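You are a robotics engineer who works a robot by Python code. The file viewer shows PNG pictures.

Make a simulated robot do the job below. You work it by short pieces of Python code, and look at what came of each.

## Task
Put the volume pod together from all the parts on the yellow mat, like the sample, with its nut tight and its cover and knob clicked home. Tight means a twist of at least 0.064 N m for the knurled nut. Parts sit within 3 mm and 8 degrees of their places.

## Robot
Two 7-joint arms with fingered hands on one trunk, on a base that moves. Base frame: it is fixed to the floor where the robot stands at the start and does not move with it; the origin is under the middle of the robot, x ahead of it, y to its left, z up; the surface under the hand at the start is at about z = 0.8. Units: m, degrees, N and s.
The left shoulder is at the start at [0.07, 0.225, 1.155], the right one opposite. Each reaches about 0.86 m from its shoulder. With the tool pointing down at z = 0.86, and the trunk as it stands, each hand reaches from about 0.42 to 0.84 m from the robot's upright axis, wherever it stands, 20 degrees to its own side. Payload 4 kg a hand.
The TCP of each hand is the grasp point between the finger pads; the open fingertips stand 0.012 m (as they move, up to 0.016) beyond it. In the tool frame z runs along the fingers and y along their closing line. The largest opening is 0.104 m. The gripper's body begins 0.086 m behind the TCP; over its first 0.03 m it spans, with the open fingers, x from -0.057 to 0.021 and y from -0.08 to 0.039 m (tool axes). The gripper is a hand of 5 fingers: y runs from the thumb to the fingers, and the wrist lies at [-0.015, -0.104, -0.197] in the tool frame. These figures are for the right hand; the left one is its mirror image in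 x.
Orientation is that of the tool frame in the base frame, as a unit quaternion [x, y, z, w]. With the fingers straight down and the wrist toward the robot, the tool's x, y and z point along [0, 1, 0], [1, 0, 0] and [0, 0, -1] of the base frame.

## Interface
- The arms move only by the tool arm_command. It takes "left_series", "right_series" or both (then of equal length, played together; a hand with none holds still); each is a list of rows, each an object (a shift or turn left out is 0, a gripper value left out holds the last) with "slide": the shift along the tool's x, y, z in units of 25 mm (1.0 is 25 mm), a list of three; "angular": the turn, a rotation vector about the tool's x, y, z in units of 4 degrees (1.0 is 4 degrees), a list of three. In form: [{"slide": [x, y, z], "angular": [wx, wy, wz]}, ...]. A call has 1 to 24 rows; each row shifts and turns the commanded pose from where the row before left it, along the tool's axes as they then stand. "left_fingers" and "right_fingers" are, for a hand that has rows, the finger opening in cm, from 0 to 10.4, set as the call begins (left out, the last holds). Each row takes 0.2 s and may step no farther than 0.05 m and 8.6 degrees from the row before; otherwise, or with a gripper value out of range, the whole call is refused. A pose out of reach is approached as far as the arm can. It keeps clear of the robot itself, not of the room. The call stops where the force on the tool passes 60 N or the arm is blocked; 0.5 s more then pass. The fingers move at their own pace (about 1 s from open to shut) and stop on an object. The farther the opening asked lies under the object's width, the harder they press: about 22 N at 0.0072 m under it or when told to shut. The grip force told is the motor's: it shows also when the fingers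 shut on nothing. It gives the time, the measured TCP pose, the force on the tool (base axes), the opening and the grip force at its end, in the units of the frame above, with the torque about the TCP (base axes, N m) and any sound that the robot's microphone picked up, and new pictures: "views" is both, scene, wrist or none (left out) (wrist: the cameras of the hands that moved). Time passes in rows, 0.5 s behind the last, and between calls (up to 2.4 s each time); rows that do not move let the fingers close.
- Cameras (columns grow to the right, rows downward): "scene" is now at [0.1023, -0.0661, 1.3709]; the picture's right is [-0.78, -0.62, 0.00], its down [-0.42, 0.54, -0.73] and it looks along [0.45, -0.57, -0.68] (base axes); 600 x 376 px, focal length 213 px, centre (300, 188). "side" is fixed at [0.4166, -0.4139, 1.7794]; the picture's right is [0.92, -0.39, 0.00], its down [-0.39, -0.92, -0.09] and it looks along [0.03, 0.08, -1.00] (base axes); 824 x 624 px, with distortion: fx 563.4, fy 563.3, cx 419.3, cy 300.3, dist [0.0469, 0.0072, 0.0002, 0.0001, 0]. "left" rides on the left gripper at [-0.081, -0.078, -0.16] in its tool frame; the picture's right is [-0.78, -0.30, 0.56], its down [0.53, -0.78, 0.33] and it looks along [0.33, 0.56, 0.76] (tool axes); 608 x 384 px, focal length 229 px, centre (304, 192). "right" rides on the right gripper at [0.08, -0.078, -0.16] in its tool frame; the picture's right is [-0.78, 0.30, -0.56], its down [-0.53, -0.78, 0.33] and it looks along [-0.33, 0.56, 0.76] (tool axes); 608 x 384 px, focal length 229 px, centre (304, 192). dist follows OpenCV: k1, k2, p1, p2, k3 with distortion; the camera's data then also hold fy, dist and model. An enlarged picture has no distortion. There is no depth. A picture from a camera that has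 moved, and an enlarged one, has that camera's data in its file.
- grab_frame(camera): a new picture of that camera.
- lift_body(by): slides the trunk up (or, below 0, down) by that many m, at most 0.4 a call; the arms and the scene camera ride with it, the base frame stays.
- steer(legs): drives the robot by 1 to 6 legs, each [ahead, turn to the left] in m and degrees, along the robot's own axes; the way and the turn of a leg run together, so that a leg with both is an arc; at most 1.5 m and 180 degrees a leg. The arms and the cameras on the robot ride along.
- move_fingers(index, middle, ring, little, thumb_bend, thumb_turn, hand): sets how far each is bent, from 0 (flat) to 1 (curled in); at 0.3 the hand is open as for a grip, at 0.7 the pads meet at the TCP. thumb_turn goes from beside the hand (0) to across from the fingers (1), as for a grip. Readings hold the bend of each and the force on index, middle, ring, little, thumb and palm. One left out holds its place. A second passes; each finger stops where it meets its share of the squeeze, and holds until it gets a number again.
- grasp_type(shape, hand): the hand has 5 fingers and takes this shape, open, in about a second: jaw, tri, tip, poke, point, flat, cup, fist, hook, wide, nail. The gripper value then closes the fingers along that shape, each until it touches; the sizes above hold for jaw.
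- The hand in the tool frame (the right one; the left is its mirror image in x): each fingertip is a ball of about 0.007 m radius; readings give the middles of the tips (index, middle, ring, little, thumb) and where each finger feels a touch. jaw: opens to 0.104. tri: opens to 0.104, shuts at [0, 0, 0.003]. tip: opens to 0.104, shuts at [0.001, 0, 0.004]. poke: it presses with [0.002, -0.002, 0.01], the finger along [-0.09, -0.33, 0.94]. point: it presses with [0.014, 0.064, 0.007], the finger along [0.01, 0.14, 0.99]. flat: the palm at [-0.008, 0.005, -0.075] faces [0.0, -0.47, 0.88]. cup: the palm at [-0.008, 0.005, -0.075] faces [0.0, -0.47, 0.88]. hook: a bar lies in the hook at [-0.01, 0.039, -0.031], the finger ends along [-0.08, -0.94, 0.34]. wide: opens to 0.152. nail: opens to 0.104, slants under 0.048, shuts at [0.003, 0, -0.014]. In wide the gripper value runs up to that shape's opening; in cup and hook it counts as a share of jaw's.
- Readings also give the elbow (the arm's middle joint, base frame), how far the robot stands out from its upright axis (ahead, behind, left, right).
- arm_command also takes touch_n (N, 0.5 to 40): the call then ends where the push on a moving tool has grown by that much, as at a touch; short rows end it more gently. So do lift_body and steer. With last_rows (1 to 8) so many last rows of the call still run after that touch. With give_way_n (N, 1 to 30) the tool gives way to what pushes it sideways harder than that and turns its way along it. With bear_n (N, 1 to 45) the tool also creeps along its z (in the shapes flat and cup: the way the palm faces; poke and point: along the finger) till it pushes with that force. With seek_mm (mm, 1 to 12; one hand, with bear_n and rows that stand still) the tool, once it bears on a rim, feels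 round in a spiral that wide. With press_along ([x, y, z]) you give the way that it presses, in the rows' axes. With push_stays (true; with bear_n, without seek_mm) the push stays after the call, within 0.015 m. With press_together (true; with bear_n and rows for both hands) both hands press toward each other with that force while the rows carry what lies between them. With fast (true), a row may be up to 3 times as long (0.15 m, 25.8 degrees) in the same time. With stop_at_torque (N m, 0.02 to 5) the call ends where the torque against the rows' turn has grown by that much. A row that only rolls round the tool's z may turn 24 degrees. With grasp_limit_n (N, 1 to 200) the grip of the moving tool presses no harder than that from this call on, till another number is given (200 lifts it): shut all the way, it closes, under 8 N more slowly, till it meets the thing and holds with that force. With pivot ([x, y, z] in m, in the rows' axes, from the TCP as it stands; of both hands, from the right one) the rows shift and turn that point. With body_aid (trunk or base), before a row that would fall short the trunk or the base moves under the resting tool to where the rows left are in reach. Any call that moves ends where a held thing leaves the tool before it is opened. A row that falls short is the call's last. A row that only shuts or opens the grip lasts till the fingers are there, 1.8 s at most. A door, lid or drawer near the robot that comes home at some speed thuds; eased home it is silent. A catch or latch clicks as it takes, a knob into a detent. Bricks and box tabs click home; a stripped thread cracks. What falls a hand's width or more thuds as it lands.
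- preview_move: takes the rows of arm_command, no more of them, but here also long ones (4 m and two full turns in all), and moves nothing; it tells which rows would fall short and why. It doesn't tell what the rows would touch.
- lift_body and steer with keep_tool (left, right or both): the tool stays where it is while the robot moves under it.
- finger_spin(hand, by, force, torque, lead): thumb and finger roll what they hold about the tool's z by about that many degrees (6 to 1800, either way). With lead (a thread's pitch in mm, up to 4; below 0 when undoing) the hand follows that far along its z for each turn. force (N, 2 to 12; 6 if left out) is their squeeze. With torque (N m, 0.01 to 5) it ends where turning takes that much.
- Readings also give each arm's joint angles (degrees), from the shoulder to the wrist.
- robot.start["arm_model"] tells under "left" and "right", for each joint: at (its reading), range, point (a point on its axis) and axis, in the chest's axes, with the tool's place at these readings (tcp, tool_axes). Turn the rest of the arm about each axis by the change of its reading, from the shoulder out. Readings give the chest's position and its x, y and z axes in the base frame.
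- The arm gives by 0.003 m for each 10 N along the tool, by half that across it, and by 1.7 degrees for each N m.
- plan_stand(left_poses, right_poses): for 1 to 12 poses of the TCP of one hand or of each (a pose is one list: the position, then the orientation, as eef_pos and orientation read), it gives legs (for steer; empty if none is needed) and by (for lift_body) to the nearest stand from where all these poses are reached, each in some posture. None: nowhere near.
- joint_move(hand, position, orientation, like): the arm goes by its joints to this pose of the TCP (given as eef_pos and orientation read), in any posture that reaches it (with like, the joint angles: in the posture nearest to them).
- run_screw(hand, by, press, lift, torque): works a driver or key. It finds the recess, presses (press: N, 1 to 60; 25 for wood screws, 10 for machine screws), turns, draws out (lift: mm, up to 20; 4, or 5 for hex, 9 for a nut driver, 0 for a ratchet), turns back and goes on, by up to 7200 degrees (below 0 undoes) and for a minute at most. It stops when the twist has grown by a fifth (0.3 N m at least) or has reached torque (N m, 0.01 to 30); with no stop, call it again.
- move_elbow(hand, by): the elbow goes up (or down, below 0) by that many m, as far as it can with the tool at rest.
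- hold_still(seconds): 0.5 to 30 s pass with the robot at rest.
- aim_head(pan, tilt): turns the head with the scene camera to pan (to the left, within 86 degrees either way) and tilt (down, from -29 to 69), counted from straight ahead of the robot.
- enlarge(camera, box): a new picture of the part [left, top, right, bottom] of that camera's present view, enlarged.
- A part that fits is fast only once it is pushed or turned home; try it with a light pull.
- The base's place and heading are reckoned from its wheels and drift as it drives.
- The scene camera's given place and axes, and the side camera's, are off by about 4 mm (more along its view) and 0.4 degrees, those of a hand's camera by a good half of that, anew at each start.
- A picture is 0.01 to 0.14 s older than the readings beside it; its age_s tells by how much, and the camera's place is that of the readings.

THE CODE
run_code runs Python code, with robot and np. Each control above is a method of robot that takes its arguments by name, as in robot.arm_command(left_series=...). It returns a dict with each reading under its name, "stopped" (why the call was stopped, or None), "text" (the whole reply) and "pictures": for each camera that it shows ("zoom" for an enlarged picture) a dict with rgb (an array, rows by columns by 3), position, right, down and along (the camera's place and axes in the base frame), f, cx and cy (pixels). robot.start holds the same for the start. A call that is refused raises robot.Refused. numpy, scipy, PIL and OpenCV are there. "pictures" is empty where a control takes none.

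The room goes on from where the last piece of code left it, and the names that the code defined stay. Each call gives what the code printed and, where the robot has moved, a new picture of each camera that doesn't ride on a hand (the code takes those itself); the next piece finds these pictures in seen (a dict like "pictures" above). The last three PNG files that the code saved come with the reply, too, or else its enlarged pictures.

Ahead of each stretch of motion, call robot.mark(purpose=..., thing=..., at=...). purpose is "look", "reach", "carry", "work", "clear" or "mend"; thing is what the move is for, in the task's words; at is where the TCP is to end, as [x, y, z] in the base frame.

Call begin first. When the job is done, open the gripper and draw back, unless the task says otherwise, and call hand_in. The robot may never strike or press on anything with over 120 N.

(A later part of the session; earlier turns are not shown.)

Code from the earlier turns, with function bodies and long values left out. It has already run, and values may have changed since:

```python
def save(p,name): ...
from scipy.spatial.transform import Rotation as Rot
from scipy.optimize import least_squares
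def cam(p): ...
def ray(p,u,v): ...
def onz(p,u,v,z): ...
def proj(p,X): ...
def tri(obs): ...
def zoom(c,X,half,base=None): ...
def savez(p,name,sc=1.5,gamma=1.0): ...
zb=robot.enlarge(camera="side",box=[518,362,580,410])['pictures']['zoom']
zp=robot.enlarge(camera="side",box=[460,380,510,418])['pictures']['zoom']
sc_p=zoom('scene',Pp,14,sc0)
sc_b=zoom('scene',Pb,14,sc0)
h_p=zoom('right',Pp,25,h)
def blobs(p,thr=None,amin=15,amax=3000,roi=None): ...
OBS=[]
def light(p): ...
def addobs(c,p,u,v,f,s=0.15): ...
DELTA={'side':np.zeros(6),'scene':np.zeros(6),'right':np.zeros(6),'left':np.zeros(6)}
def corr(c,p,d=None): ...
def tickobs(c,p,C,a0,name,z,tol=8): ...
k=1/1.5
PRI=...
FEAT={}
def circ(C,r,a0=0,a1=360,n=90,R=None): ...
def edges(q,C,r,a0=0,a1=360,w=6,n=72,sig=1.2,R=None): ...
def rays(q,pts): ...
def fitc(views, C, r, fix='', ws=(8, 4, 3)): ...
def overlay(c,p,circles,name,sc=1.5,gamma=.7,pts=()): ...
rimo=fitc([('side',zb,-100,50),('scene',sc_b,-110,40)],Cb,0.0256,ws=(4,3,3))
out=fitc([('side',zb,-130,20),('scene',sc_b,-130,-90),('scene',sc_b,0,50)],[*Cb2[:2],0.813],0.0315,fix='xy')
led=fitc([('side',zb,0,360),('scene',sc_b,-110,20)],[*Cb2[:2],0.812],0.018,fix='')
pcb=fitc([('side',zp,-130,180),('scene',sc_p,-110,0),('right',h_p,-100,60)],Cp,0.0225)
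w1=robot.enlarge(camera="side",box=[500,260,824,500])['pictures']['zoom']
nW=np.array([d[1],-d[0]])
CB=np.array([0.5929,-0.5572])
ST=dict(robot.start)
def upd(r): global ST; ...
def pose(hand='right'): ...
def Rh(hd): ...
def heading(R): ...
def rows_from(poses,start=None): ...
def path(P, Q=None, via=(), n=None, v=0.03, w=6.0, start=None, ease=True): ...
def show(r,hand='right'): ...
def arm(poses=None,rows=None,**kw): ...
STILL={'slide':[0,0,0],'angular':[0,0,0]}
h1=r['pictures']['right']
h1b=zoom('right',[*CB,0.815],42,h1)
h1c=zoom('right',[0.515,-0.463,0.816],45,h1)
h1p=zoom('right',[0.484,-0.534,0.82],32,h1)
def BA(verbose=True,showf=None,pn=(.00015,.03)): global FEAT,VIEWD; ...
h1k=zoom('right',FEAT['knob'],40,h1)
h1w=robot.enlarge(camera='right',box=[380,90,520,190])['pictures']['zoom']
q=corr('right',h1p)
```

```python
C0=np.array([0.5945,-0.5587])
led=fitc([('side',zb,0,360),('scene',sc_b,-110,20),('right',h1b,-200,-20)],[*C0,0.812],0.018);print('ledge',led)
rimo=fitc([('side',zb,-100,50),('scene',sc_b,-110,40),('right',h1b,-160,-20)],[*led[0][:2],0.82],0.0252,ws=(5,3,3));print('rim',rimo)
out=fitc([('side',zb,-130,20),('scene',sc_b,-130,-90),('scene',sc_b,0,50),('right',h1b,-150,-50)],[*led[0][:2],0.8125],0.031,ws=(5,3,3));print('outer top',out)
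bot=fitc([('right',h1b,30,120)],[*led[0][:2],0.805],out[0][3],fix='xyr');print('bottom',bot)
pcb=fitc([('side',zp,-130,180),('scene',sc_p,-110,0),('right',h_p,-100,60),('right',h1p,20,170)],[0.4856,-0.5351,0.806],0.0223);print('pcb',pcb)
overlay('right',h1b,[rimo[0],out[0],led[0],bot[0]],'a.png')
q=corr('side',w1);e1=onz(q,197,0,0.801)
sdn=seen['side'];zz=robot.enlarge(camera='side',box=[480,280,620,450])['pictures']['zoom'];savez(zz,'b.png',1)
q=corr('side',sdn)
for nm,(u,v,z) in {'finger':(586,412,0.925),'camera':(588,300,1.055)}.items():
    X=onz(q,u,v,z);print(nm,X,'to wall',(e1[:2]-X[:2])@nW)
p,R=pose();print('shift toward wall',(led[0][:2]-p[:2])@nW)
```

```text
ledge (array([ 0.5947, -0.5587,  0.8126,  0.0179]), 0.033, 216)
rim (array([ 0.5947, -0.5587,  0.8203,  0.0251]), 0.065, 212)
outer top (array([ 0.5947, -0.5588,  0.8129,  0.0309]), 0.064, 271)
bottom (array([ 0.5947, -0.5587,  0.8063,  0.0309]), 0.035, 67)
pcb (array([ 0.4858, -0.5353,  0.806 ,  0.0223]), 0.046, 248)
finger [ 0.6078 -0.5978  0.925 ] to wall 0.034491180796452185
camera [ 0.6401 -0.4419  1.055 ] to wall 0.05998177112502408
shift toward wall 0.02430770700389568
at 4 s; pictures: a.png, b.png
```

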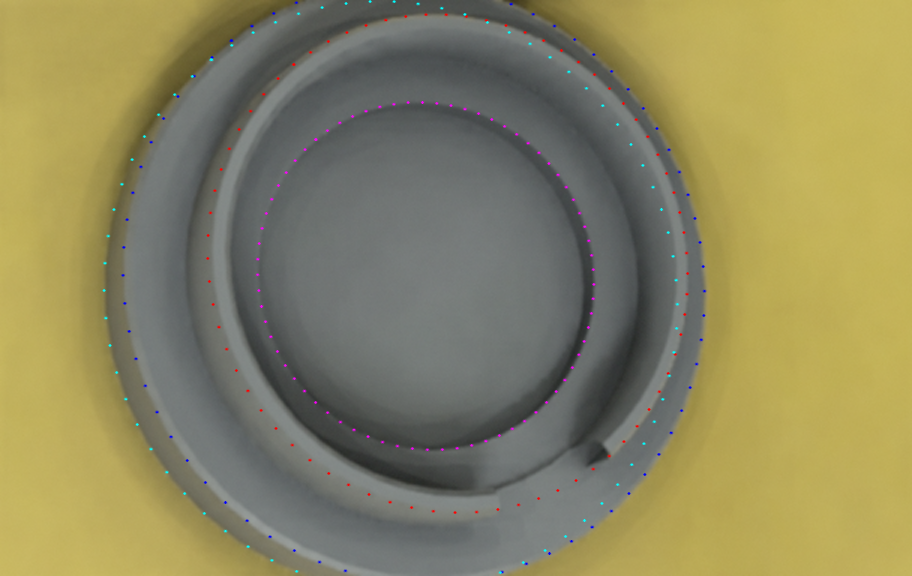

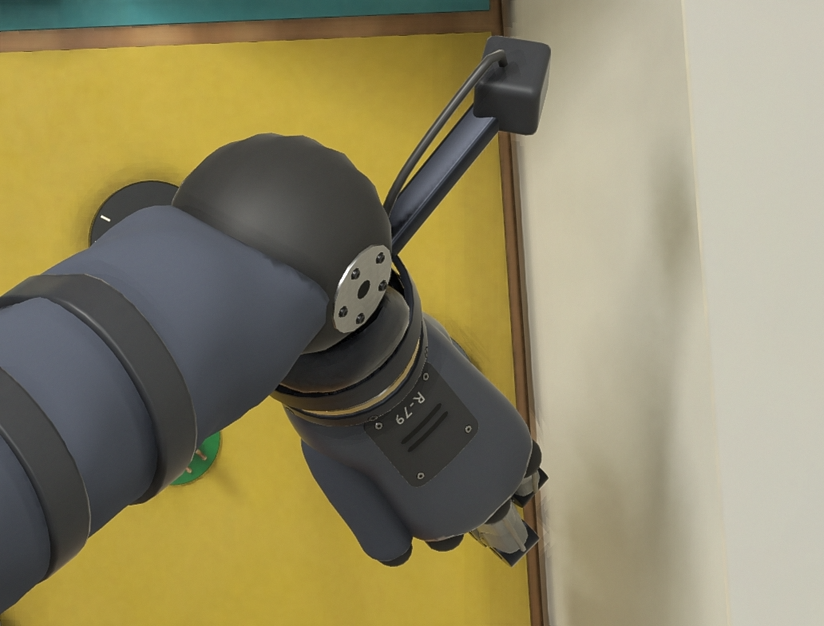

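```python
CB=np.array([0.5947,-0.5587]);ZT=0.8044
def Rt(hd,tilt=0.9):
    # tilt about tool x so that thumb and finger tips stand level
    return Rh(hd)*Rot.from_rotvec([np.radians(-tilt),0,0])
Q=Rt(-70);print(Q.apply([[0,0.04,0.004],[0,-0.04,0.0028]]))
tgt=np.array([*CB,0.826])
r=arm(path(tgt,Q,via=[[CB[0],CB[1],0.87]],n=6),right_fingers=7.3,views='wrist')
h2=r['pictures']['right'];h2b=zoom('right',[*CB,0.815],75,h2);overlay('right',h2b,[rimo[0],out[0],led[0]],'a.png')
print((pose()[0]-tgt)*1000)
```

```text
[[ 0.0137 -0.0376 -0.0034]
 [-0.0137  0.0375 -0.0034]]
t 5.6 stopped None | pos [ 0.5945 -0.5572  0.8315] hd -70.30 z-axis [ 0.0073 -0.0069 -0.9999]
  F [-0.7, 0.3, -0.3] M [0.0, -0.01, 0.0] w 0.0744 grip 0.1 ff [0.1, 0.0, 0.0, 0.0, 0.0, 0.1]
  tips [[0.0073, 0.0429, 0.0047], [-0.0087, 0.044, 0.0042], [-0.0248, -0.0077, -0.0563], [-0.0354, -0.0086, -0.0628], [0.0002, -0.0445, 0.0032]]
  right_shape: tri | right_bend: [0.42, 0.42, 0.95, 0.96, 0.41, 0.99] | right_joint angles: [-66.5, 146.0, 3.5, 70.7, 95.2, -36.6, 107.0] | right_elbow: [0.3308, -0.409, 1.2462] | right hand out of reach, approached as far as the arm can: row 6 (row 6: joint 1, 2 at its end (1 is at the shoulder); short by 0.004 m and 0.0 degrees) | right joints allow a turn about the tool's z of: [0.0, -70.0] | robot x, y, heading: [-0.0003, -0.0005, 0.1] | chest position: [-0.0002, -0.0021, 1.1554]
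[-0.2  1.5  5.5]
at 6 s; pictures: scene, side, a.png
```

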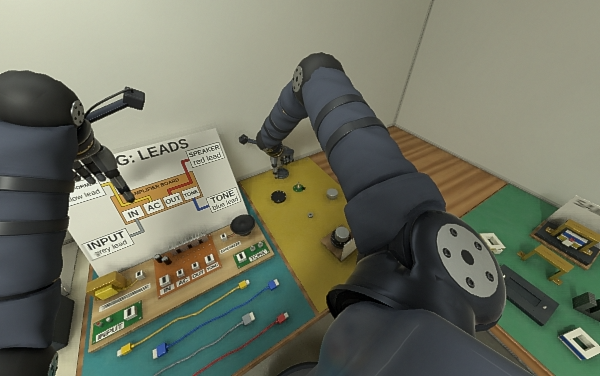

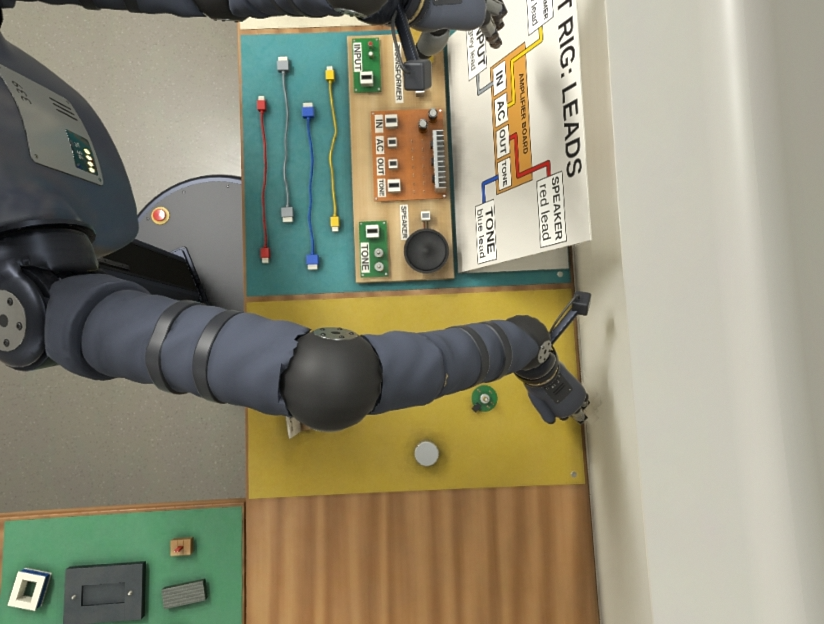

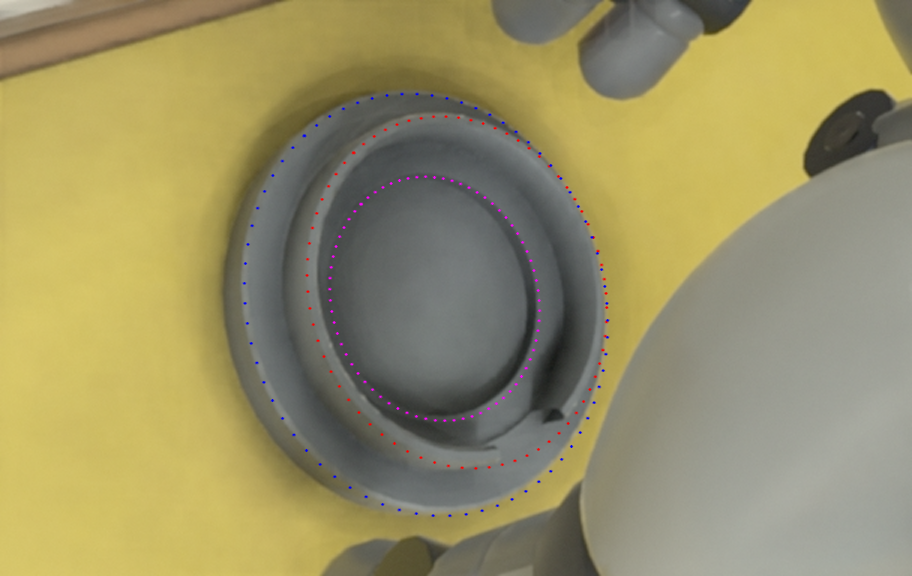

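```python
AM=robot.start['arm_model']['right']
def fk(qd,chest=None):
    chest=np.array(ST['chest position']) if chest is None else chest
    R=Rot.identity();t=np.zeros(3);pts=[]
    for i in range(7):
        P=np.array(AM['point'][i]);a=np.array(AM['axis'][i]);a=a/np.linalg.norm(a)
        pts.append(R.apply(P)+t+chest)
        Ri=Rot.from_rotvec(a*np.radians(qd[i]-AM['at'][i]));ti=P-Ri.apply(P)
        t=R.apply(ti)+t;R=R*Ri
    return R.apply(AM['tcp'])+t+chest,R*Rot.from_matrix(np.array(AM['tool_axes']).T),pts
qn=np.array(ST['right_joint angles']);p_,R_,pts=fk(qn);print(p_,heading(R_),pts[3],pose()[0])
lo,hi=np.array(AM['range']).T
def ik(P,Q,ez,q0):
    def f(q):
        p,R,pts=fk(q);return np.r_[(p-P)*1000,(R.inv()*Q).as_rotvec()*300,(pts[3][2]-ez)*100]
    s=least_squares(f,q0);return s.x,np.abs(s.fun).max(),fk(s.x)[2][3]
for nm,P,Q in (('base',[*CB,0.815],Rt(-70)),('set',[0.43,-0.39,0.815],Rt(-70)),('set0',[0.43,-0.39,0.84],Rt(0)),('board',[0.486,-0.535,0.83],Rt(0)),('cover',[0.512,-0.45,0.816],Rt(-60)),('nut',[0.367,-0.452,0.815],Rt(-20))):
    q0=qn.copy();print(nm)
    for ez in (1.22,1.17,1.12,1.07,1.02):
        q0,e,el=ik(np.array(P),Q,ez,q0);print('  ',ez,np.round(q0),round(e,2),el,'margin',np.round(np.minimum(q0-lo,hi-q0).min()))
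print(robot.preview_move(right_series=rows_from(path([*CB,0.815],Rt(-70),n=4)))['text'])
```

```text
[ 0.5944 -0.5584  0.8327] -70.35458836297728 [ 0.329  -0.4103  1.2466] [ 0.5945 -0.5572  0.8315]
base
   1.22 [-71. 139.  16.  69.  83. -43. 109.] 0.0 [ 0.3158 -0.4377  1.22  ] margin -5.0
   1.17 [-82. 127.  47.  69.  65. -58. 103.] 0.0 [ 0.278 -0.483  1.17 ] margin -16.0
   1.12 [-100.  121.   78.   69.   52.  -68.   96.] 0.0 [ 0.2552 -0.498   1.12  ] margin -34.0
   1.07 [-119.  122.  109.   69.   39.  -76.   89.] 0.0 [ 0.2408 -0.4963  1.07  ] margin -53.0
   1.02 [-134.  128.  137.   69.   26.  -82.   79.] 0.0 [ 0.2338 -0.4797  1.02  ] margin -68.0
set
   1.22 [-66. 126.  29. 121.  53. -78. 146.] 0.0 [ 0.2594 -0.4897  1.22  ] margin -0.0
   1.17 [-80. 117.  48. 121.  48. -87. 139.] 0.0 [ 0.2304 -0.5152  1.17  ] margin -14.0
   1.12 [-103.  112.   76.  121.   42.  -95.  131.] 0.0 [ 0.2045 -0.5265  1.12  ] margin -37.0
   1.07 [-130.  112.  107.  121.   36. -101.  122.] 0.0 [ 0.1812 -0.526   1.07  ] margin -64.0
   1.02 [-151.  117.  133.  121.   28. -107.  113.] 0.0 [ 0.1603 -0.5143  1.02  ] margin -85.0
set0
   1.22 [-22. 104. -12. 125.  34. -32.  75.] 0.0 [ 0.1171 -0.5475  1.22  ] margin 19.0
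   1.17 [  1.  94. -28. 125.  41. -39.  60.] 0.0 [ 0.087  -0.5566  1.17  ] margin 19.0
   1.12 [ 139.   96. -161.  125.   45.  -46.   48.] 0.0 [ 0.0641 -0.5554  1.12  ] margin -14.0
   1.07 [ 153.  106. -168.  125.   46.  -53.   39.] 0.0 [ 0.0475 -0.5453  1.07  ] margin -21.0
   1.02 [ 158.  115. -168.  125.   46.  -61.   30.] 0.0 [ 0.037  -0.5265  1.02  ] margin -21.0
board
   1.22 [-34. 106.  -5.  94.  95. -13.  11.] 0.0 [ 0.1363 -0.5441  1.22  ] margin 32.0
   1.17 [-34.  95.   7.  94.  85. -24.  11.] 0.0 [ 0.1035 -0.5553  1.17  ] margin 32.0
   1.12 [-192.   95.  174.   94.   78.  -35.    8.] 0.0 [ 0.0826 -0.5552  1.12  ] margin -126.0
   1.07 [-193.  105.  184.   94.   72.  -45.    4.] 0.0 [ 0.071  -0.5461  1.07  ] margin -127.0
   1.02 [-189.  115.  191.   94.   66.  -55.   -1.] 0.0 [ 0.0686 -0.5283  1.02  ] margin -123.0
cover
   1.22 [-66. 125.  28. 104.  52. -62. 125.] 0.0 [ 0.2544 -0.4932  1.22  ] margin 0.0
   1.17 [-80. 116.  51. 104.  47. -72. 116.] 0.0 [ 0.2263 -0.5175  1.17  ] margin -14.0
   1.12 [-104.  111.   81.  104.   41.  -79.  108.] 0.0 [ 0.2037 -0.5268  1.12  ] margin -38.0
   1.07 [-130.  113.  113.  104.   35.  -85.  100.] 0.0 [ 0.1855 -0.5243  1.07  ] margin -64.0
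   1.02 [-148.  118.  138.  104.   27.  -91.   91.] 0.0 [ 0.1713 -0.5106  1.02  ] margin -82.0
nut
   1.22 [ 13. 104. -56. 129.  18. -39.  97.] 0.0 [ 0.0664 -0.551   1.22  ] margin 15.0
   1.17 [  67.  101. -102.  129.   26.  -44.   80.] 0.0 [ 0.0252 -0.554   1.17  ] margin 15.0
   1.12 [ 106.  107. -134.  129.   31.  -49.   67.] 0.0 [-0.0051 -0.5468  1.12  ] margin 13.0
   1.07 [ 124.  115. -146.  129.   33.  -55.   55.] 0.0 [-0.0265 -0.5313  1.07  ] margin 1.0
   1.02 [ 135.  123. -150.  129.   34.  -61.   45.] 0.0 [-0.0396 -0.5078  1.02  ] margin -3.0
right hand would fall short: row 2, 3 (row 2: joint 1, 2 at its end (1 is at the shoulder); short by 0.007 m and 0.0 degrees; another posture of the arm reaches the last pose; with body_aid the robot looks for a place from which the rows are in reach)
right fingertips at the last pose, as now bent (base frame): [[0.617, -0.595, 0.811], [0.602, -0.602, 0.811], [0.568, -0.558, 0.87], [0.558, -0.561, 0.876], [0.58, -0.516, 0.811]]
at 6 s; pictures: scene, side
```

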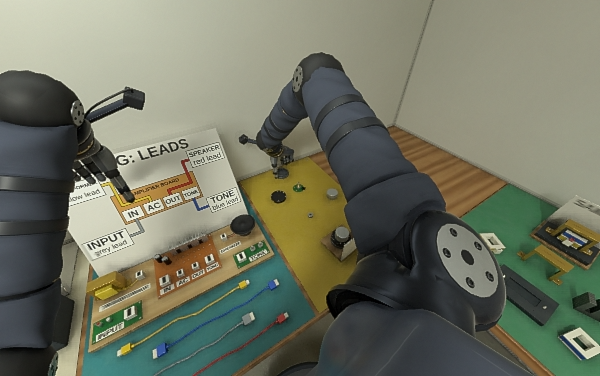

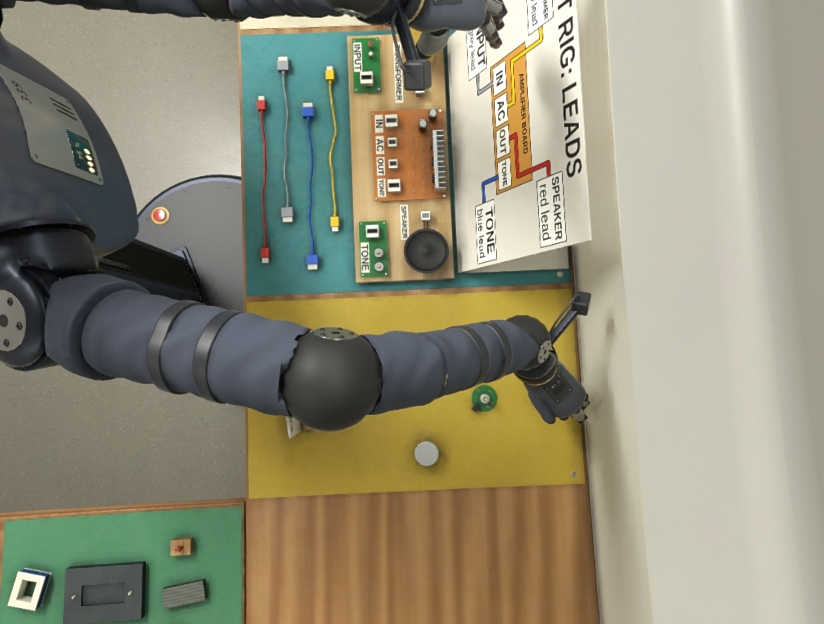

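```python
def best(P,Q,dz,q0):
    ch=np.array(ST['chest position'])+[0,0,dz]
    def f(q):
        p,R,pts=fk(q,ch);m=np.minimum(q-lo,hi-q)
        return np.r_[(p-P)*1000,(R.inv()*Q).as_rotvec()*300,np.maximum(0,40-m)**2*0.001]
    s=least_squares(f,q0);q=s.x;return q,np.minimum(q-lo,hi-q).min(),fk(q,ch)[2][3]
for dz in (0,-0.05,-0.09,-0.13):
    print(dz);q0=qn.copy()
    for nm,P,Q in (('base',[*CB,0.815],Rt(-70)),('set',[0.43,-0.39,0.815],Rt(-70)),('set-50',[0.43,-0.39,0.815],Rt(-50)),('board',[0.486,-0.535,0.83],Rt(0)),('cover',[0.512,-0.45,0.816],Rt(-60)),('set+15',[0.43,-0.39,0.825],Rt(15)),('nut',[0.367,-0.452,0.815],Rt(-20)),('knob',[0.36,-0.578,0.82],Rt(-20))):
        q0,m,el=best(np.array(P),Q,dz,q0);print('  ',nm,np.round(q0),round(m),el)
```

```text
0
   base [-71. 139.  16.  69.  83. -43. 109.] -5 [ 0.3158 -0.4376  1.2201]
   set [-61. 133.  20. 121.  55. -71. 152.] 5 [ 0.2795 -0.4637  1.2509]
   set-50 [-56. 128.  13. 126.  39. -63. 141.] 10 [ 0.2531 -0.4832  1.2549]
   board [-38. 117. -12.  94. -20.   2. 136.] 28 [ 0.1743 -0.5231  1.258 ]
   cover [-60. 133.  17. 104.  56. -55. 131.] 6 [ 0.2774 -0.4647  1.2529]
   set+15 [-27. 107. -12. 119.  39. -16.  59.] 25 [ 0.1288 -0.5435  1.2295]
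   nut [ -5. 108. -42. 129.  12. -37. 108.] 15 [ 0.0927 -0.5441  1.2452]
   knob [ 41. 108. -82. 110.  44. -19.  63.] 34 [ 0.0186 -0.5473  1.2183]
-0.05
   base [-64. 136.  18.  73.  82. -49. 104.] 2 [ 0.2945 -0.4516  1.1956]
   set [-52. 128.  21. 125.  60. -76. 144.] 14 [ 0.2471 -0.4807  1.2208]
   set-50 [-46. 122.  14. 130.  46. -68. 130.] 14 [ 0.2116 -0.5035  1.2174]
   board [-16. 107. -15.  97. 100. -20.   7.] 40 [ 0.1138 -0.5438  1.188 ]
   cover [-52. 128.  19. 108.  60. -60. 123.] 14 [ 0.2464 -0.4819  1.2192]
   set+15 [ -7. 108. -23. 123.  63. -21.  37.] 21 [ 0.0987 -0.5435  1.1956]
   nut [ 29. 109. -62. 133.  33. -40.  85.] 11 [ 0.034  -0.5447  1.1887]
   knob [ 64. 112. -90. 113.  64. -30.  39.] 31 [-0.0249 -0.5401  1.1519]
-0.09
   base [-59. 134.  20.  75.  82. -54. 100.] 7 [ 0.2777 -0.4611  1.1708]
   set [-45. 125.  23. 127.  64. -81. 138.] 17 [ 0.2213 -0.4932  1.1892]
   set-50 [-38. 117.  16. 132.  52. -73. 121.] 12 [ 0.18   -0.5179  1.1765]
   board [ -5. 107. -19.  98. 101. -27.   6.] 40 [ 0.0957 -0.5442  1.1539]
   cover [-46. 125.  21. 109.  63. -65. 116.] 20 [ 0.2231 -0.4935  1.1861]
   set+15 [  7. 108. -28. 124.  77. -27.  26.] 20 [ 0.0753 -0.5438  1.1592]
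   nut [ 59. 110. -79. 135.  48. -49.  66.] 9 [-0.0079 -0.5442  1.1158]
   knob [ 75. 115. -90. 115.  71. -40.  31.] 29 [-0.0453 -0.5351  1.0969]
-0.13
   base [-54. 131.  23.  76.  82. -60.  96.] 12 [ 0.2624 -0.4687  1.142 ]
   set [-39. 122.  26. 128.  69. -85. 132.] 16 [ 0.1992 -0.5018  1.1553]
   set-50 [-31. 113.  20. 133.  58. -79. 113.] 11 [ 0.1554 -0.5284  1.1301]
   board [ 12. 102. -23.  99.  97. -39.   6.] 45 [ 0.0749 -0.5507  1.0913]
   cover [-42. 122.  24. 110.  66. -71. 110.] 24 [ 0.2034 -0.5028  1.1487]
   set+15 [-27.  75.  35. 125.  75. -66.  12.] 19 [ 0.0504 -0.5481  0.9502]
   nut [-34.  58.  48. 136.  53. -85.  37.] 8 [-0.0101 -0.5153  0.8853]
   knob [-32.  55.  59. 115.  61. -82.  12.] 29 [-0.0161 -0.5056  0.87  ]
at 6 s; pictures: none, as the robot has not moved
```

```python
r=upd(robot.lift_body(by=-0.09,keep_tool='right'));show(r);print(r['left_eef_pos'],r['left_force'],r['left_elbow'])
print(robot.preview_move(right_series=rows_from(path([*CB,0.812],Rt(-70),n=4)+[([*CB,0.86],Rt(-70)),([0.43,-0.39,0.86],Rt(-65)),([0.43,-0.39,0.812],Rt(-65))]))['text'])
```

```text
t 7.5 stopped None | pos [ 0.5954 -0.557   0.8324] hd -70.30 z-axis [ 0.0053 -0.0072 -1.    ]
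  F [-0.2, 0.4, 0.7] M [-0.02, -0.01, -0.01] w 0.0744 grip 0.0 ff [0.1, 0.0, 0.0, 0.0, 0.1, 0.0]
  tips [[0.0073, 0.0429, 0.0047], [-0.0087, 0.044, 0.0042], [-0.0248, -0.0077, -0.0563], [-0.0354, -0.0086, -0.0628], [0.0002, -0.0445, 0.0032]]
  right_shape: tri | right_bend: [0.42, 0.42, 0.95, 0.96, 0.41, 0.99] | right_joint angles: [-53.4, 145.0, 2.2, 75.1, 99.7, -43.1, 98.1] | right_elbow: [0.2993, -0.4111, 1.212] | robot x, y, heading: [-0.0003, -0.0005, 0.1] | chest position: [-0.0003, -0.0005, 1.0673]
[0.603, -0.0877, 0.9866] [-0.1, -0.3, -0.8] [0.3719, 0.1225, 0.9774]
every row is in reach
right fingertips at the last pose, as now bent (base frame): [[0.455, -0.425, 0.808], [0.44, -0.433, 0.808], [0.403, -0.392, 0.867], [0.393, -0.397, 0.873], [0.41, -0.35, 0.807]]
at 7 s; pictures: scene, side
```

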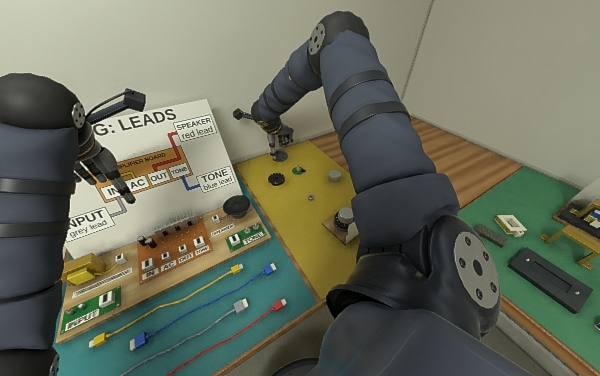

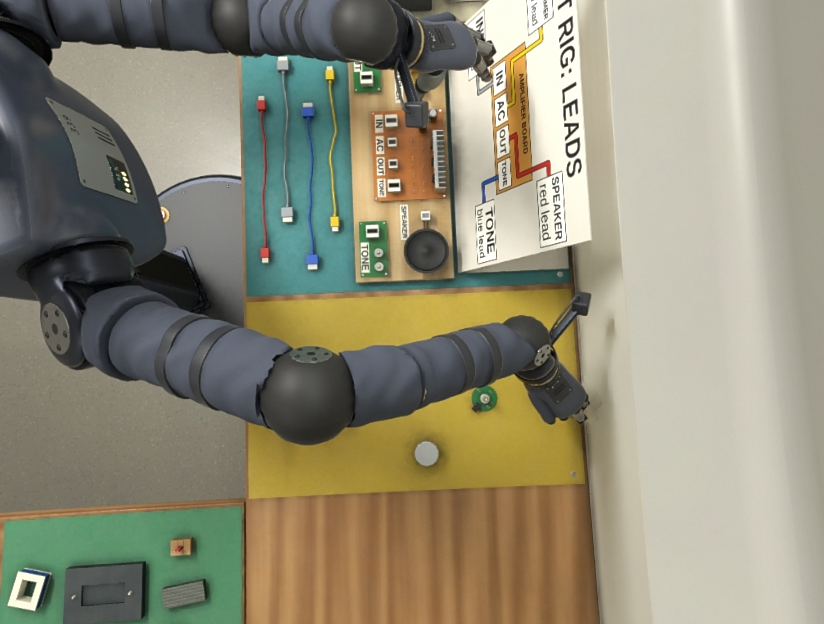

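```python
Q=Rt(-70)
ps=path([*CB,0.821],Q,n=3,ease=False)+[(np.array([*CB,z]),Q) for z in np.arange(0.820,0.8105,-0.001)]
r=arm(ps,touch_n=2.5,views='wrist')
h3=r['pictures']['right'];h3b=zoom('right',[*CB,0.815],90,h3);overlay('right',h3b,[rimo[0],out[0],led[0]],'a.png')
p,R=pose();T=np.array(r['right_fingertips']);print(R.apply(T)+p)
```

```text
t 10.3 stopped None | pos [ 0.5956 -0.5591  0.8124] hd -69.72 z-axis [ 0.0051 -0.0174 -0.9998]
  F [0.1, -1.0, 2.2] M [0.09, 0.03, -0.01] w 0.0744 grip 0.0 ff [0.1, 0.0, 0.1, 0.0, 2.2, 0.1]
  tips [[0.0073, 0.0429, 0.0047], [-0.0087, 0.044, 0.0042], [-0.0248, -0.0077, -0.0563], [-0.0354, -0.0086, -0.0628], [0.0001, -0.0451, 0.0038]]
  right_shape: tri | right_bend: [0.42, 0.42, 0.95, 0.96, 0.41, 0.99] | right_touch: [-, -, -, -, [0.0036, -0.0504, 0.011]] | right_joint angles: [-57.2, 136.8, 14.8, 74.8, 86.2, -50.5, 100.6] | right_elbow: [0.2854, -0.4482, 1.1764] | right joints allow a turn about the tool's z of: [30.0, -50.0] | robot x, y, heading: [-0.0003, -0.0005, 0.1] | chest position: [-0.0001, -0.0008, 1.0629]
[[ 0.6173 -0.5969  0.8085]
 [ 0.6027 -0.6035  0.809 ]
 [ 0.5694 -0.5595  0.8686]
 [ 0.5591 -0.5622  0.8751]
 [ 0.5801 -0.5168  0.8078]]
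at 10 s; pictures: scene, side, a.png
```

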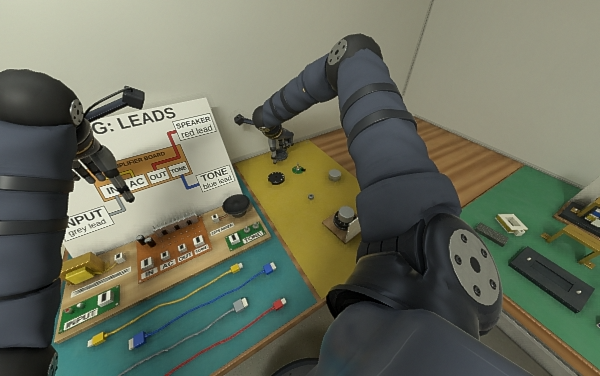

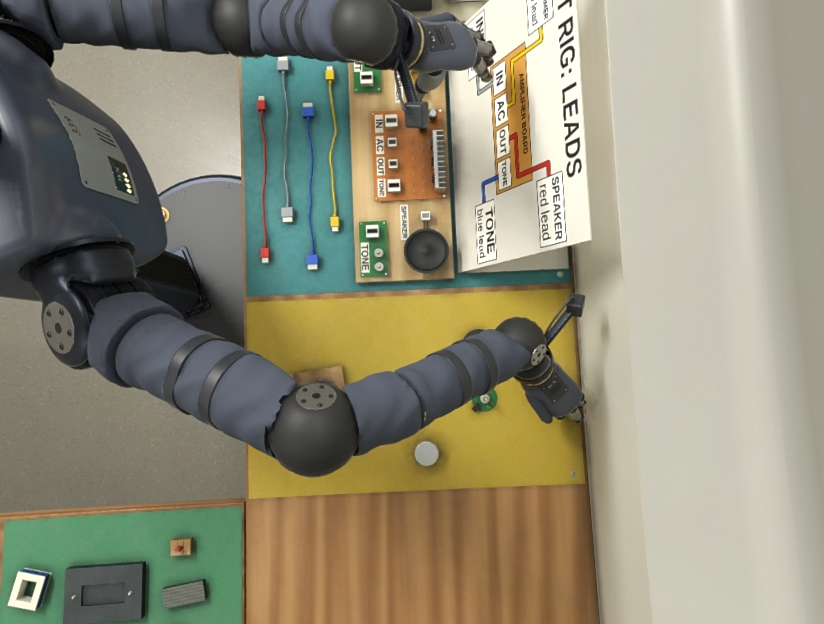

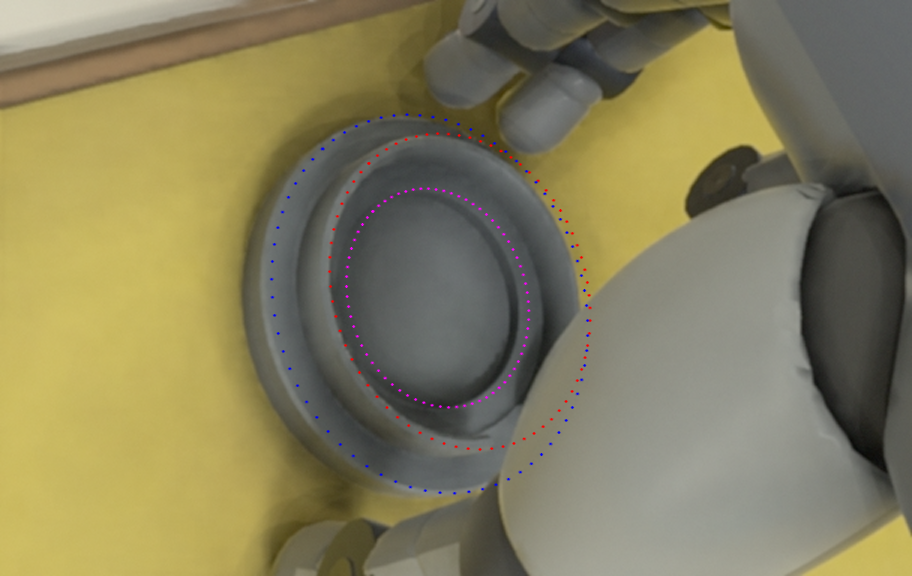

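```python
print(h3['position'],h3b['position'],h3['along'],h3b['along'],h3['age_s'])
g=robot.grab_frame(camera='right')['pictures']['right'];print(g['position'],g['along'])
overlay('right',g,[rimo[0],pcb[0]],'a.png',pts=[FEAT[n] for n in FEAT])
sn=robot.grab_frame(camera='scene')['pictures']['scene'];print(sn['position'])
s_b=zoom('scene',[*CB,0.815],16,sn);overlay('scene',s_b,[rimo[0],out[0]],'b.png')
s_c=zoom('scene',[0.50,-0.49,0.815],26,sn);overlay('scene',s_c,[pcb[0]],'c.png',pts=[FEAT[n] for n in FEAT])
```

```text
[ 0.6427 -0.4527  0.9695] [ 0.6427 -0.4527  0.9695] [-0.1177 -0.6511 -0.7498] [-0.1177 -0.6511 -0.7498] 0.05
[ 0.6427 -0.4527  0.9695] [-0.1177 -0.6511 -0.7498]
[ 0.1019 -0.0659  1.2792]
at 10 s; pictures: a.png, b.png, c.png
```

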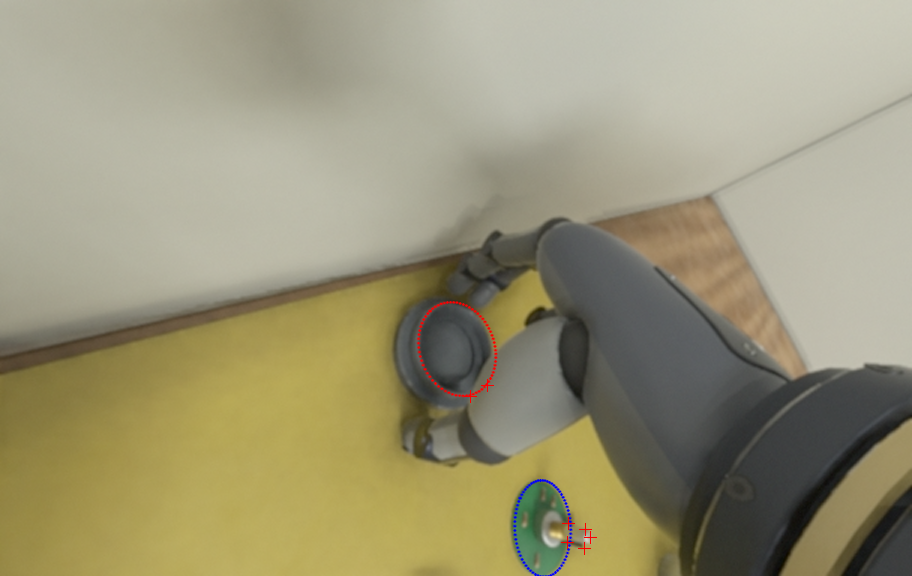

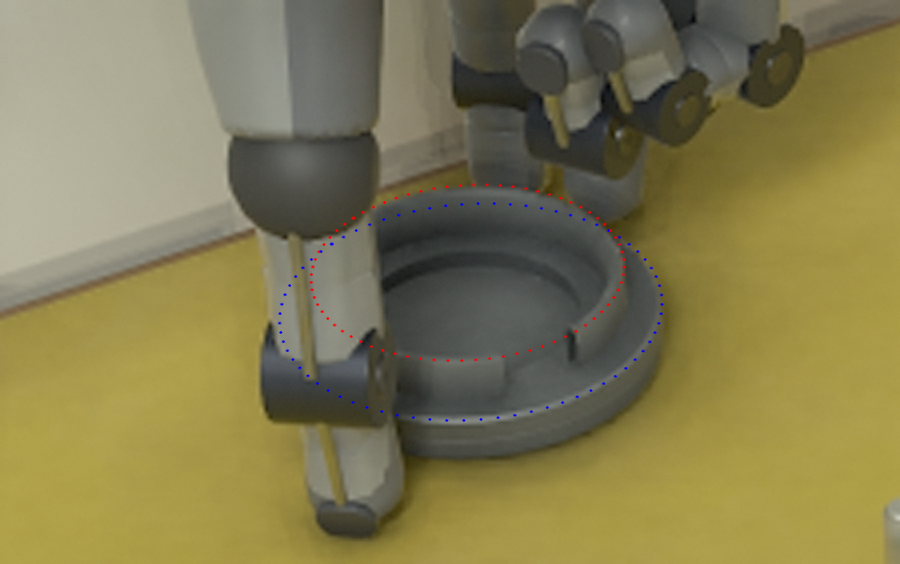

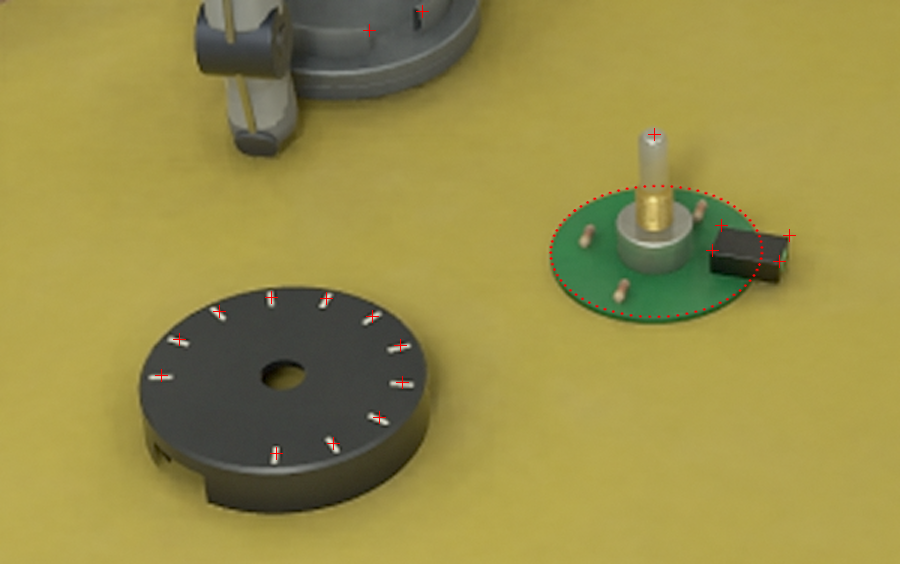

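```python
def rel(d,R=None,ang=(0,0,0)):
    R=R or pose()[1]
    return {'slide':(R.inv().apply(np.array(d,float))/0.025).tolist(),'angular':(np.array(ang,float)/4).tolist()}
r=arm(rows=[rel([0,0,0.0012]),STILL,STILL,STILL],right_fingers=5.0,grasp_limit_n=14,views='wrist')
h4=r['pictures']['right'];h4b=zoom('right',[*CB,0.815],90,h4);overlay('right',h4b,[rimo[0],out[0],led[0]],'a.png')
s_b=zoom('scene',[*CB,0.815],16);overlay('scene',s_b,[rimo[0],out[0]],'b.png')
```

```text
t 11.6 stopped None | pos [ 0.5947 -0.5553  0.812 ] hd -69.72 z-axis [ 0.0032 -0.0177 -0.9998]
  F [0.5, 1.2, 2.9] M [0.01, 0.03, -0.03] w 0.053 grip 11.4 ff [5.8, 6.8, 0.0, 0.0, 14.2, 0.0]
  tips [[0.0089, 0.0329, 0.0036], [-0.0092, 0.033, 0.0026], [-0.0249, -0.0068, -0.0605], [-0.0361, -0.0079, -0.0664], [0.0001, -0.0357, 0.0031]]
  right_mean force: [-0.52, 1.3, 3.11] | right_shape: tri | right_bend: [0.5, 0.5, 0.99, 1.0, 0.5, 1.0] | right_touch: [[0.0072, 0.028, 0.0042], [-0.008, 0.0289, 0.0041], -, -, [0.0011, -0.0308, 0.0038]] | right_joint angles: [-57.2, 136.8, 14.8, 74.8, 86.3, -50.6, 100.6] | right_elbow: [0.2854, -0.4482, 1.1764] | right joints allow a turn about the tool's z of: [30.0, -50.0] | robot x, y, heading: [-0.0003, -0.0005, 0.1] | chest position: [-0.0001, -0.0005, 1.0628]
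at 12 s; pictures: scene, side, a.png, b.png
```

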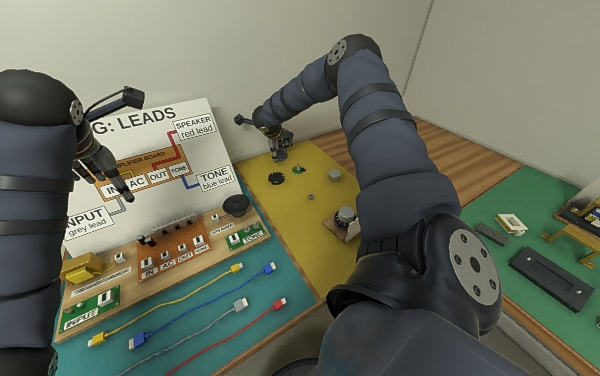

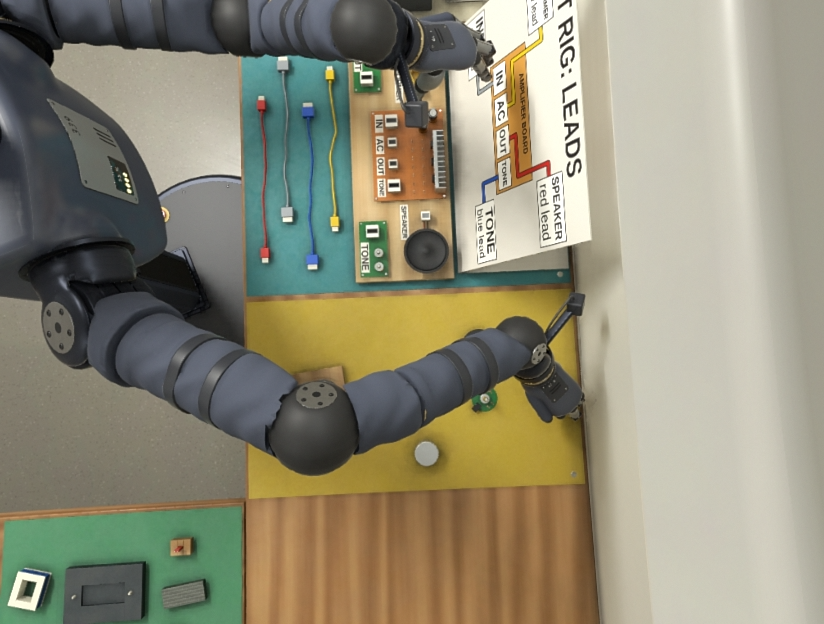

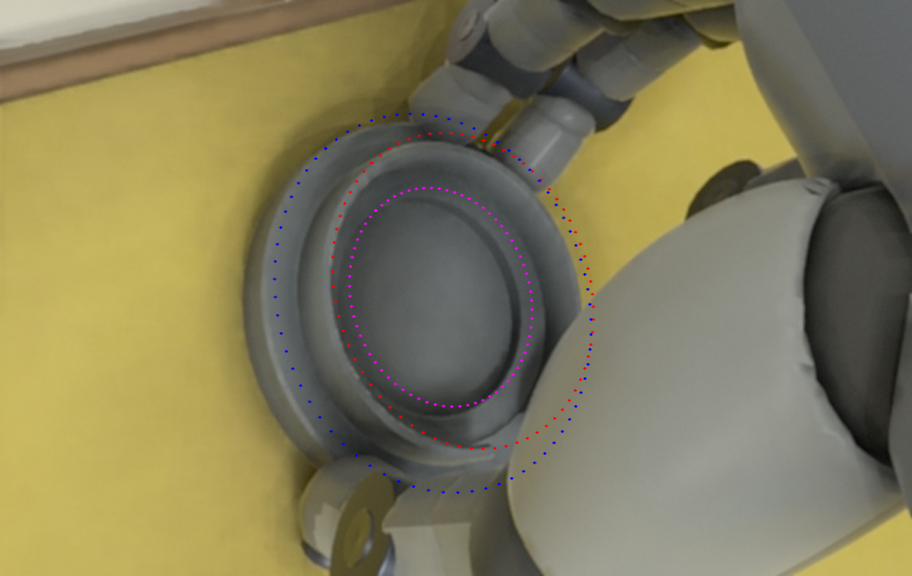

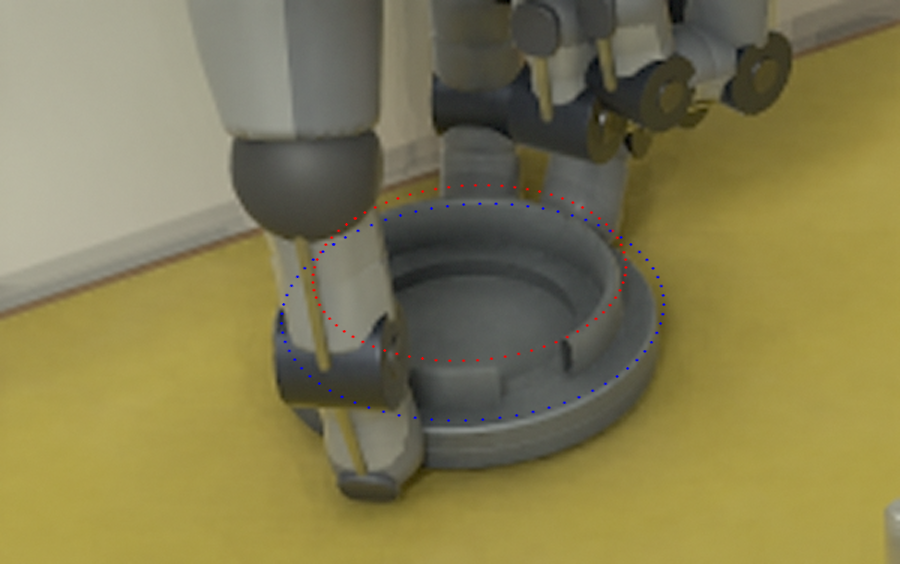

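```python
print(h3['position'],h4['position'])
PB=np.array([0.435,-0.395])
robot.mark(purpose="carry",thing="base of the volume pod",at=[0.435,-0.395,0.813])
p,R=pose()
ps=path([*PB,0.822],R,via=[[p[0],p[1],0.875],[p[0]-0.01,p[1]+0.01,0.89],[PB[0]+0.01,PB[1]-0.01,0.89],[*PB,0.875]],n=14)
for P,_ in ps: print(P)
print(robot.preview_move(right_series=rows_from(ps))['text'])
r=arm(ps,views='wrist')
h5=r['pictures']['right'];h5b=zoom('right',[*PB,0.82],90,h5);savez(h5b,'a.png')
s_b=zoom('scene',[*PB,0.82],22);savez(s_b,'b.png',1.5,.7)
```

```text
[ 0.6427 -0.4527  0.9695] [ 0.643  -0.4533  0.9701]
[ 0.5945 -0.5551  0.824 ]
[ 0.5925 -0.5531  0.8399]
[ 0.5851 -0.5457  0.8566]
[ 0.5716 -0.5321  0.8684]
[ 0.5548 -0.5152  0.8754]
[ 0.5364 -0.4968  0.8792]
[ 0.5174 -0.4777  0.8807]
[ 0.4983 -0.4586  0.8802]
[ 0.4799 -0.44    0.8776]
[ 0.4627 -0.4228  0.8725]
[ 0.448  -0.4081  0.8636]
[ 0.4384 -0.3984  0.8495]
[ 0.4354 -0.3954  0.8339]
[ 0.435 -0.395  0.822]
every row is in reach
right fingertips at the last pose, as now bent (base frame): [[0.455, -0.425, 0.818], [0.438, -0.432, 0.819], [0.409, -0.398, 0.882], [0.398, -0.401, 0.888], [0.423, -0.364, 0.818]]
t 12.7 stopped stopped in row 4 (right hand): the held thing left the tool; the commanded pose is now the measured one | pos [ 0.5914 -0.5571  0.8377] hd -69.83 z-axis [ 0.0012 -0.0181 -0.9998]
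  F [0.1, -0.2, 0.2] M [0.0, 0.0, 0.0] w 0.0484 grip 0.1 ff [0.0, 0.1, 0.0, 0.0, 0.0, 0.0]
  tips [[0.0091, 0.0322, 0.0041], [-0.0086, 0.0324, 0.0036], [-0.0255, -0.0075, -0.0544], [-0.036, -0.0078, -0.0616], [0.0, -0.0332, 0.0029]]
  right_shape: tri | right_bend: [0.51, 0.51, 0.95, 0.96, 0.51, 1.0] | right_joint angles: [-52.9, 136.1, 14.7, 76.7, 86.8, -53.4, 98.7] | right_elbow: [0.2715, -0.4503, 1.1924] | right joints allow a turn about the tool's z of: [40.0, -100.0] | robot x, y, heading: [-0.0003, -0.0005, 0.1] | chest position: [0.0012, -0.001, 1.063] | stopped in row 4 (right hand): the held thing left the tool; the commanded pose is now the measured one
Traceback (most recent call last):
  File "code26", line 10, in <module>
    h5=r['pictures']['right'];h5b=zoom('right',[*PB,0.82],90,h5);savez(h5b,'a.png')
                                  ~~~~^^^^^^^^^^^^^^^^^^^^^^^^^^
  File "code4", line 36, in zoom
    return robot.enlarge(camera=c,box=box)['pictures']['zoom']
           ~~~~~~~~~~~~~^^^^^^^^^^^^^^^^^^
Refused: 616 is not a number from 0 to 384
at 13 s; pictures: scene, side
```

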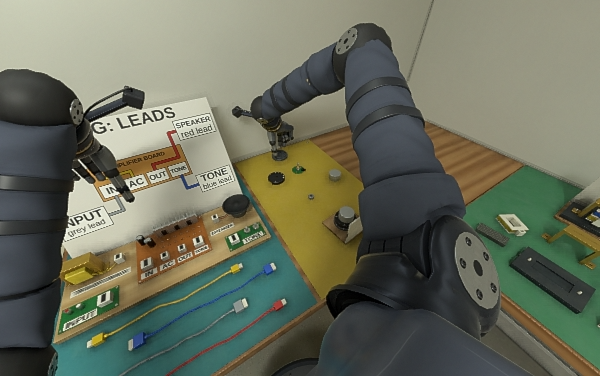

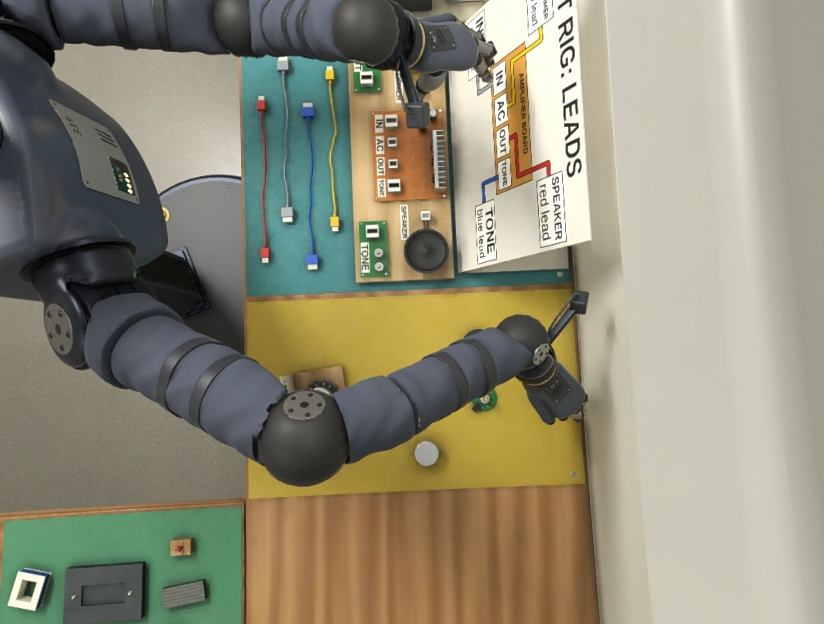

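```python
print(r['text'])
h5=robot.grab_frame(camera='right')['pictures']['right']
h5b=zoom('right',[*CB,0.82],80,h5);overlay('right',h5b,[rimo[0],out[0],led[0]],'a.png')
s_b=zoom('scene',[*CB,0.825],18);overlay('scene',s_b,[rimo[0],out[0]],'b.png')
```

```text
time: 12.7
left_eef_pos: [0.6041, -0.0894, 0.986]
left_orientation: [0.708, 0.707, 0.0, -0.002]
left_force: [-0.5, -0.5, 0.0]
left_moment: [0.02, 0.03, -0.03]
left_gripper_width: 0.1038
left_finger_force: 0.1
left_shape: jaw
left_bend: [0.3, 0.3, 0.3, 0.3, 0.3, 0.97]
left_finger forces: [0.0, 0.1, 0.0, 0.1, 0.1, 0.1]
left_fingertips: [[-0.0051, 0.058, 0.0031], [0.0111, 0.0586, 0.0036], [0.0281, 0.0598, -0.0003], [0.0427, 0.0569, -0.019], [-0.0004, -0.0594, 0.0021]]
left_joint angles: [71.3, -16.1, -36.0, 73.7, 9.0, -110.2, 41.3]
left_elbow: [0.3727, 0.1205, 0.9773]
right_eef_pos: [0.5914, -0.5571, 0.8377]
right_orientation: [0.984, 0.175, -0.001, 0.009]
right_force: [0.1, -0.2, 0.2]
right_moment: [0.0, 0.0, 0.0]
right_gripper_width: 0.0484
right_finger_force: 0.1
right_shape: tri
right_bend: [0.51, 0.51, 0.95, 0.96, 0.51, 1.0]
right_finger forces: [0.0, 0.1, 0.0, 0.0, 0.0, 0.0]
right_fingertips: [[0.0091, 0.0322, 0.0041], [-0.0086, 0.0324, 0.0036], [-0.0255, -0.0075, -0.0544], [-0.036, -0.0078, -0.0616], [0.0, -0.0332, 0.0029]]
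right_joint angles: [-52.9, 136.1, 14.7, 76.7, 86.8, -53.4, 98.7]
right_elbow: [0.2715, -0.4503, 1.1924]
right joints allow a turn about the tool's z of: [40.0, -100.0]
trunk travel left (down, up): [-0.558, 0.382]
robot x, y, heading: [-0.0003, -0.0005, 0.1]
stands out: [0.682, 0.27, 0.308, 0.624]
chest position: [0.0012, -0.001, 1.063]
chest axes: [[1.0, -0.0001, -0.0018], [0.0001, 1.0, 0.0013], [0.0018, -0.0013, 1.0]]
head pan, tilt: [-51.6, 43.0]
stopped in row 4 (right hand): the held thing left the tool; the commanded pose is now the measured one
at 13 s; pictures: a.png, b.png
```

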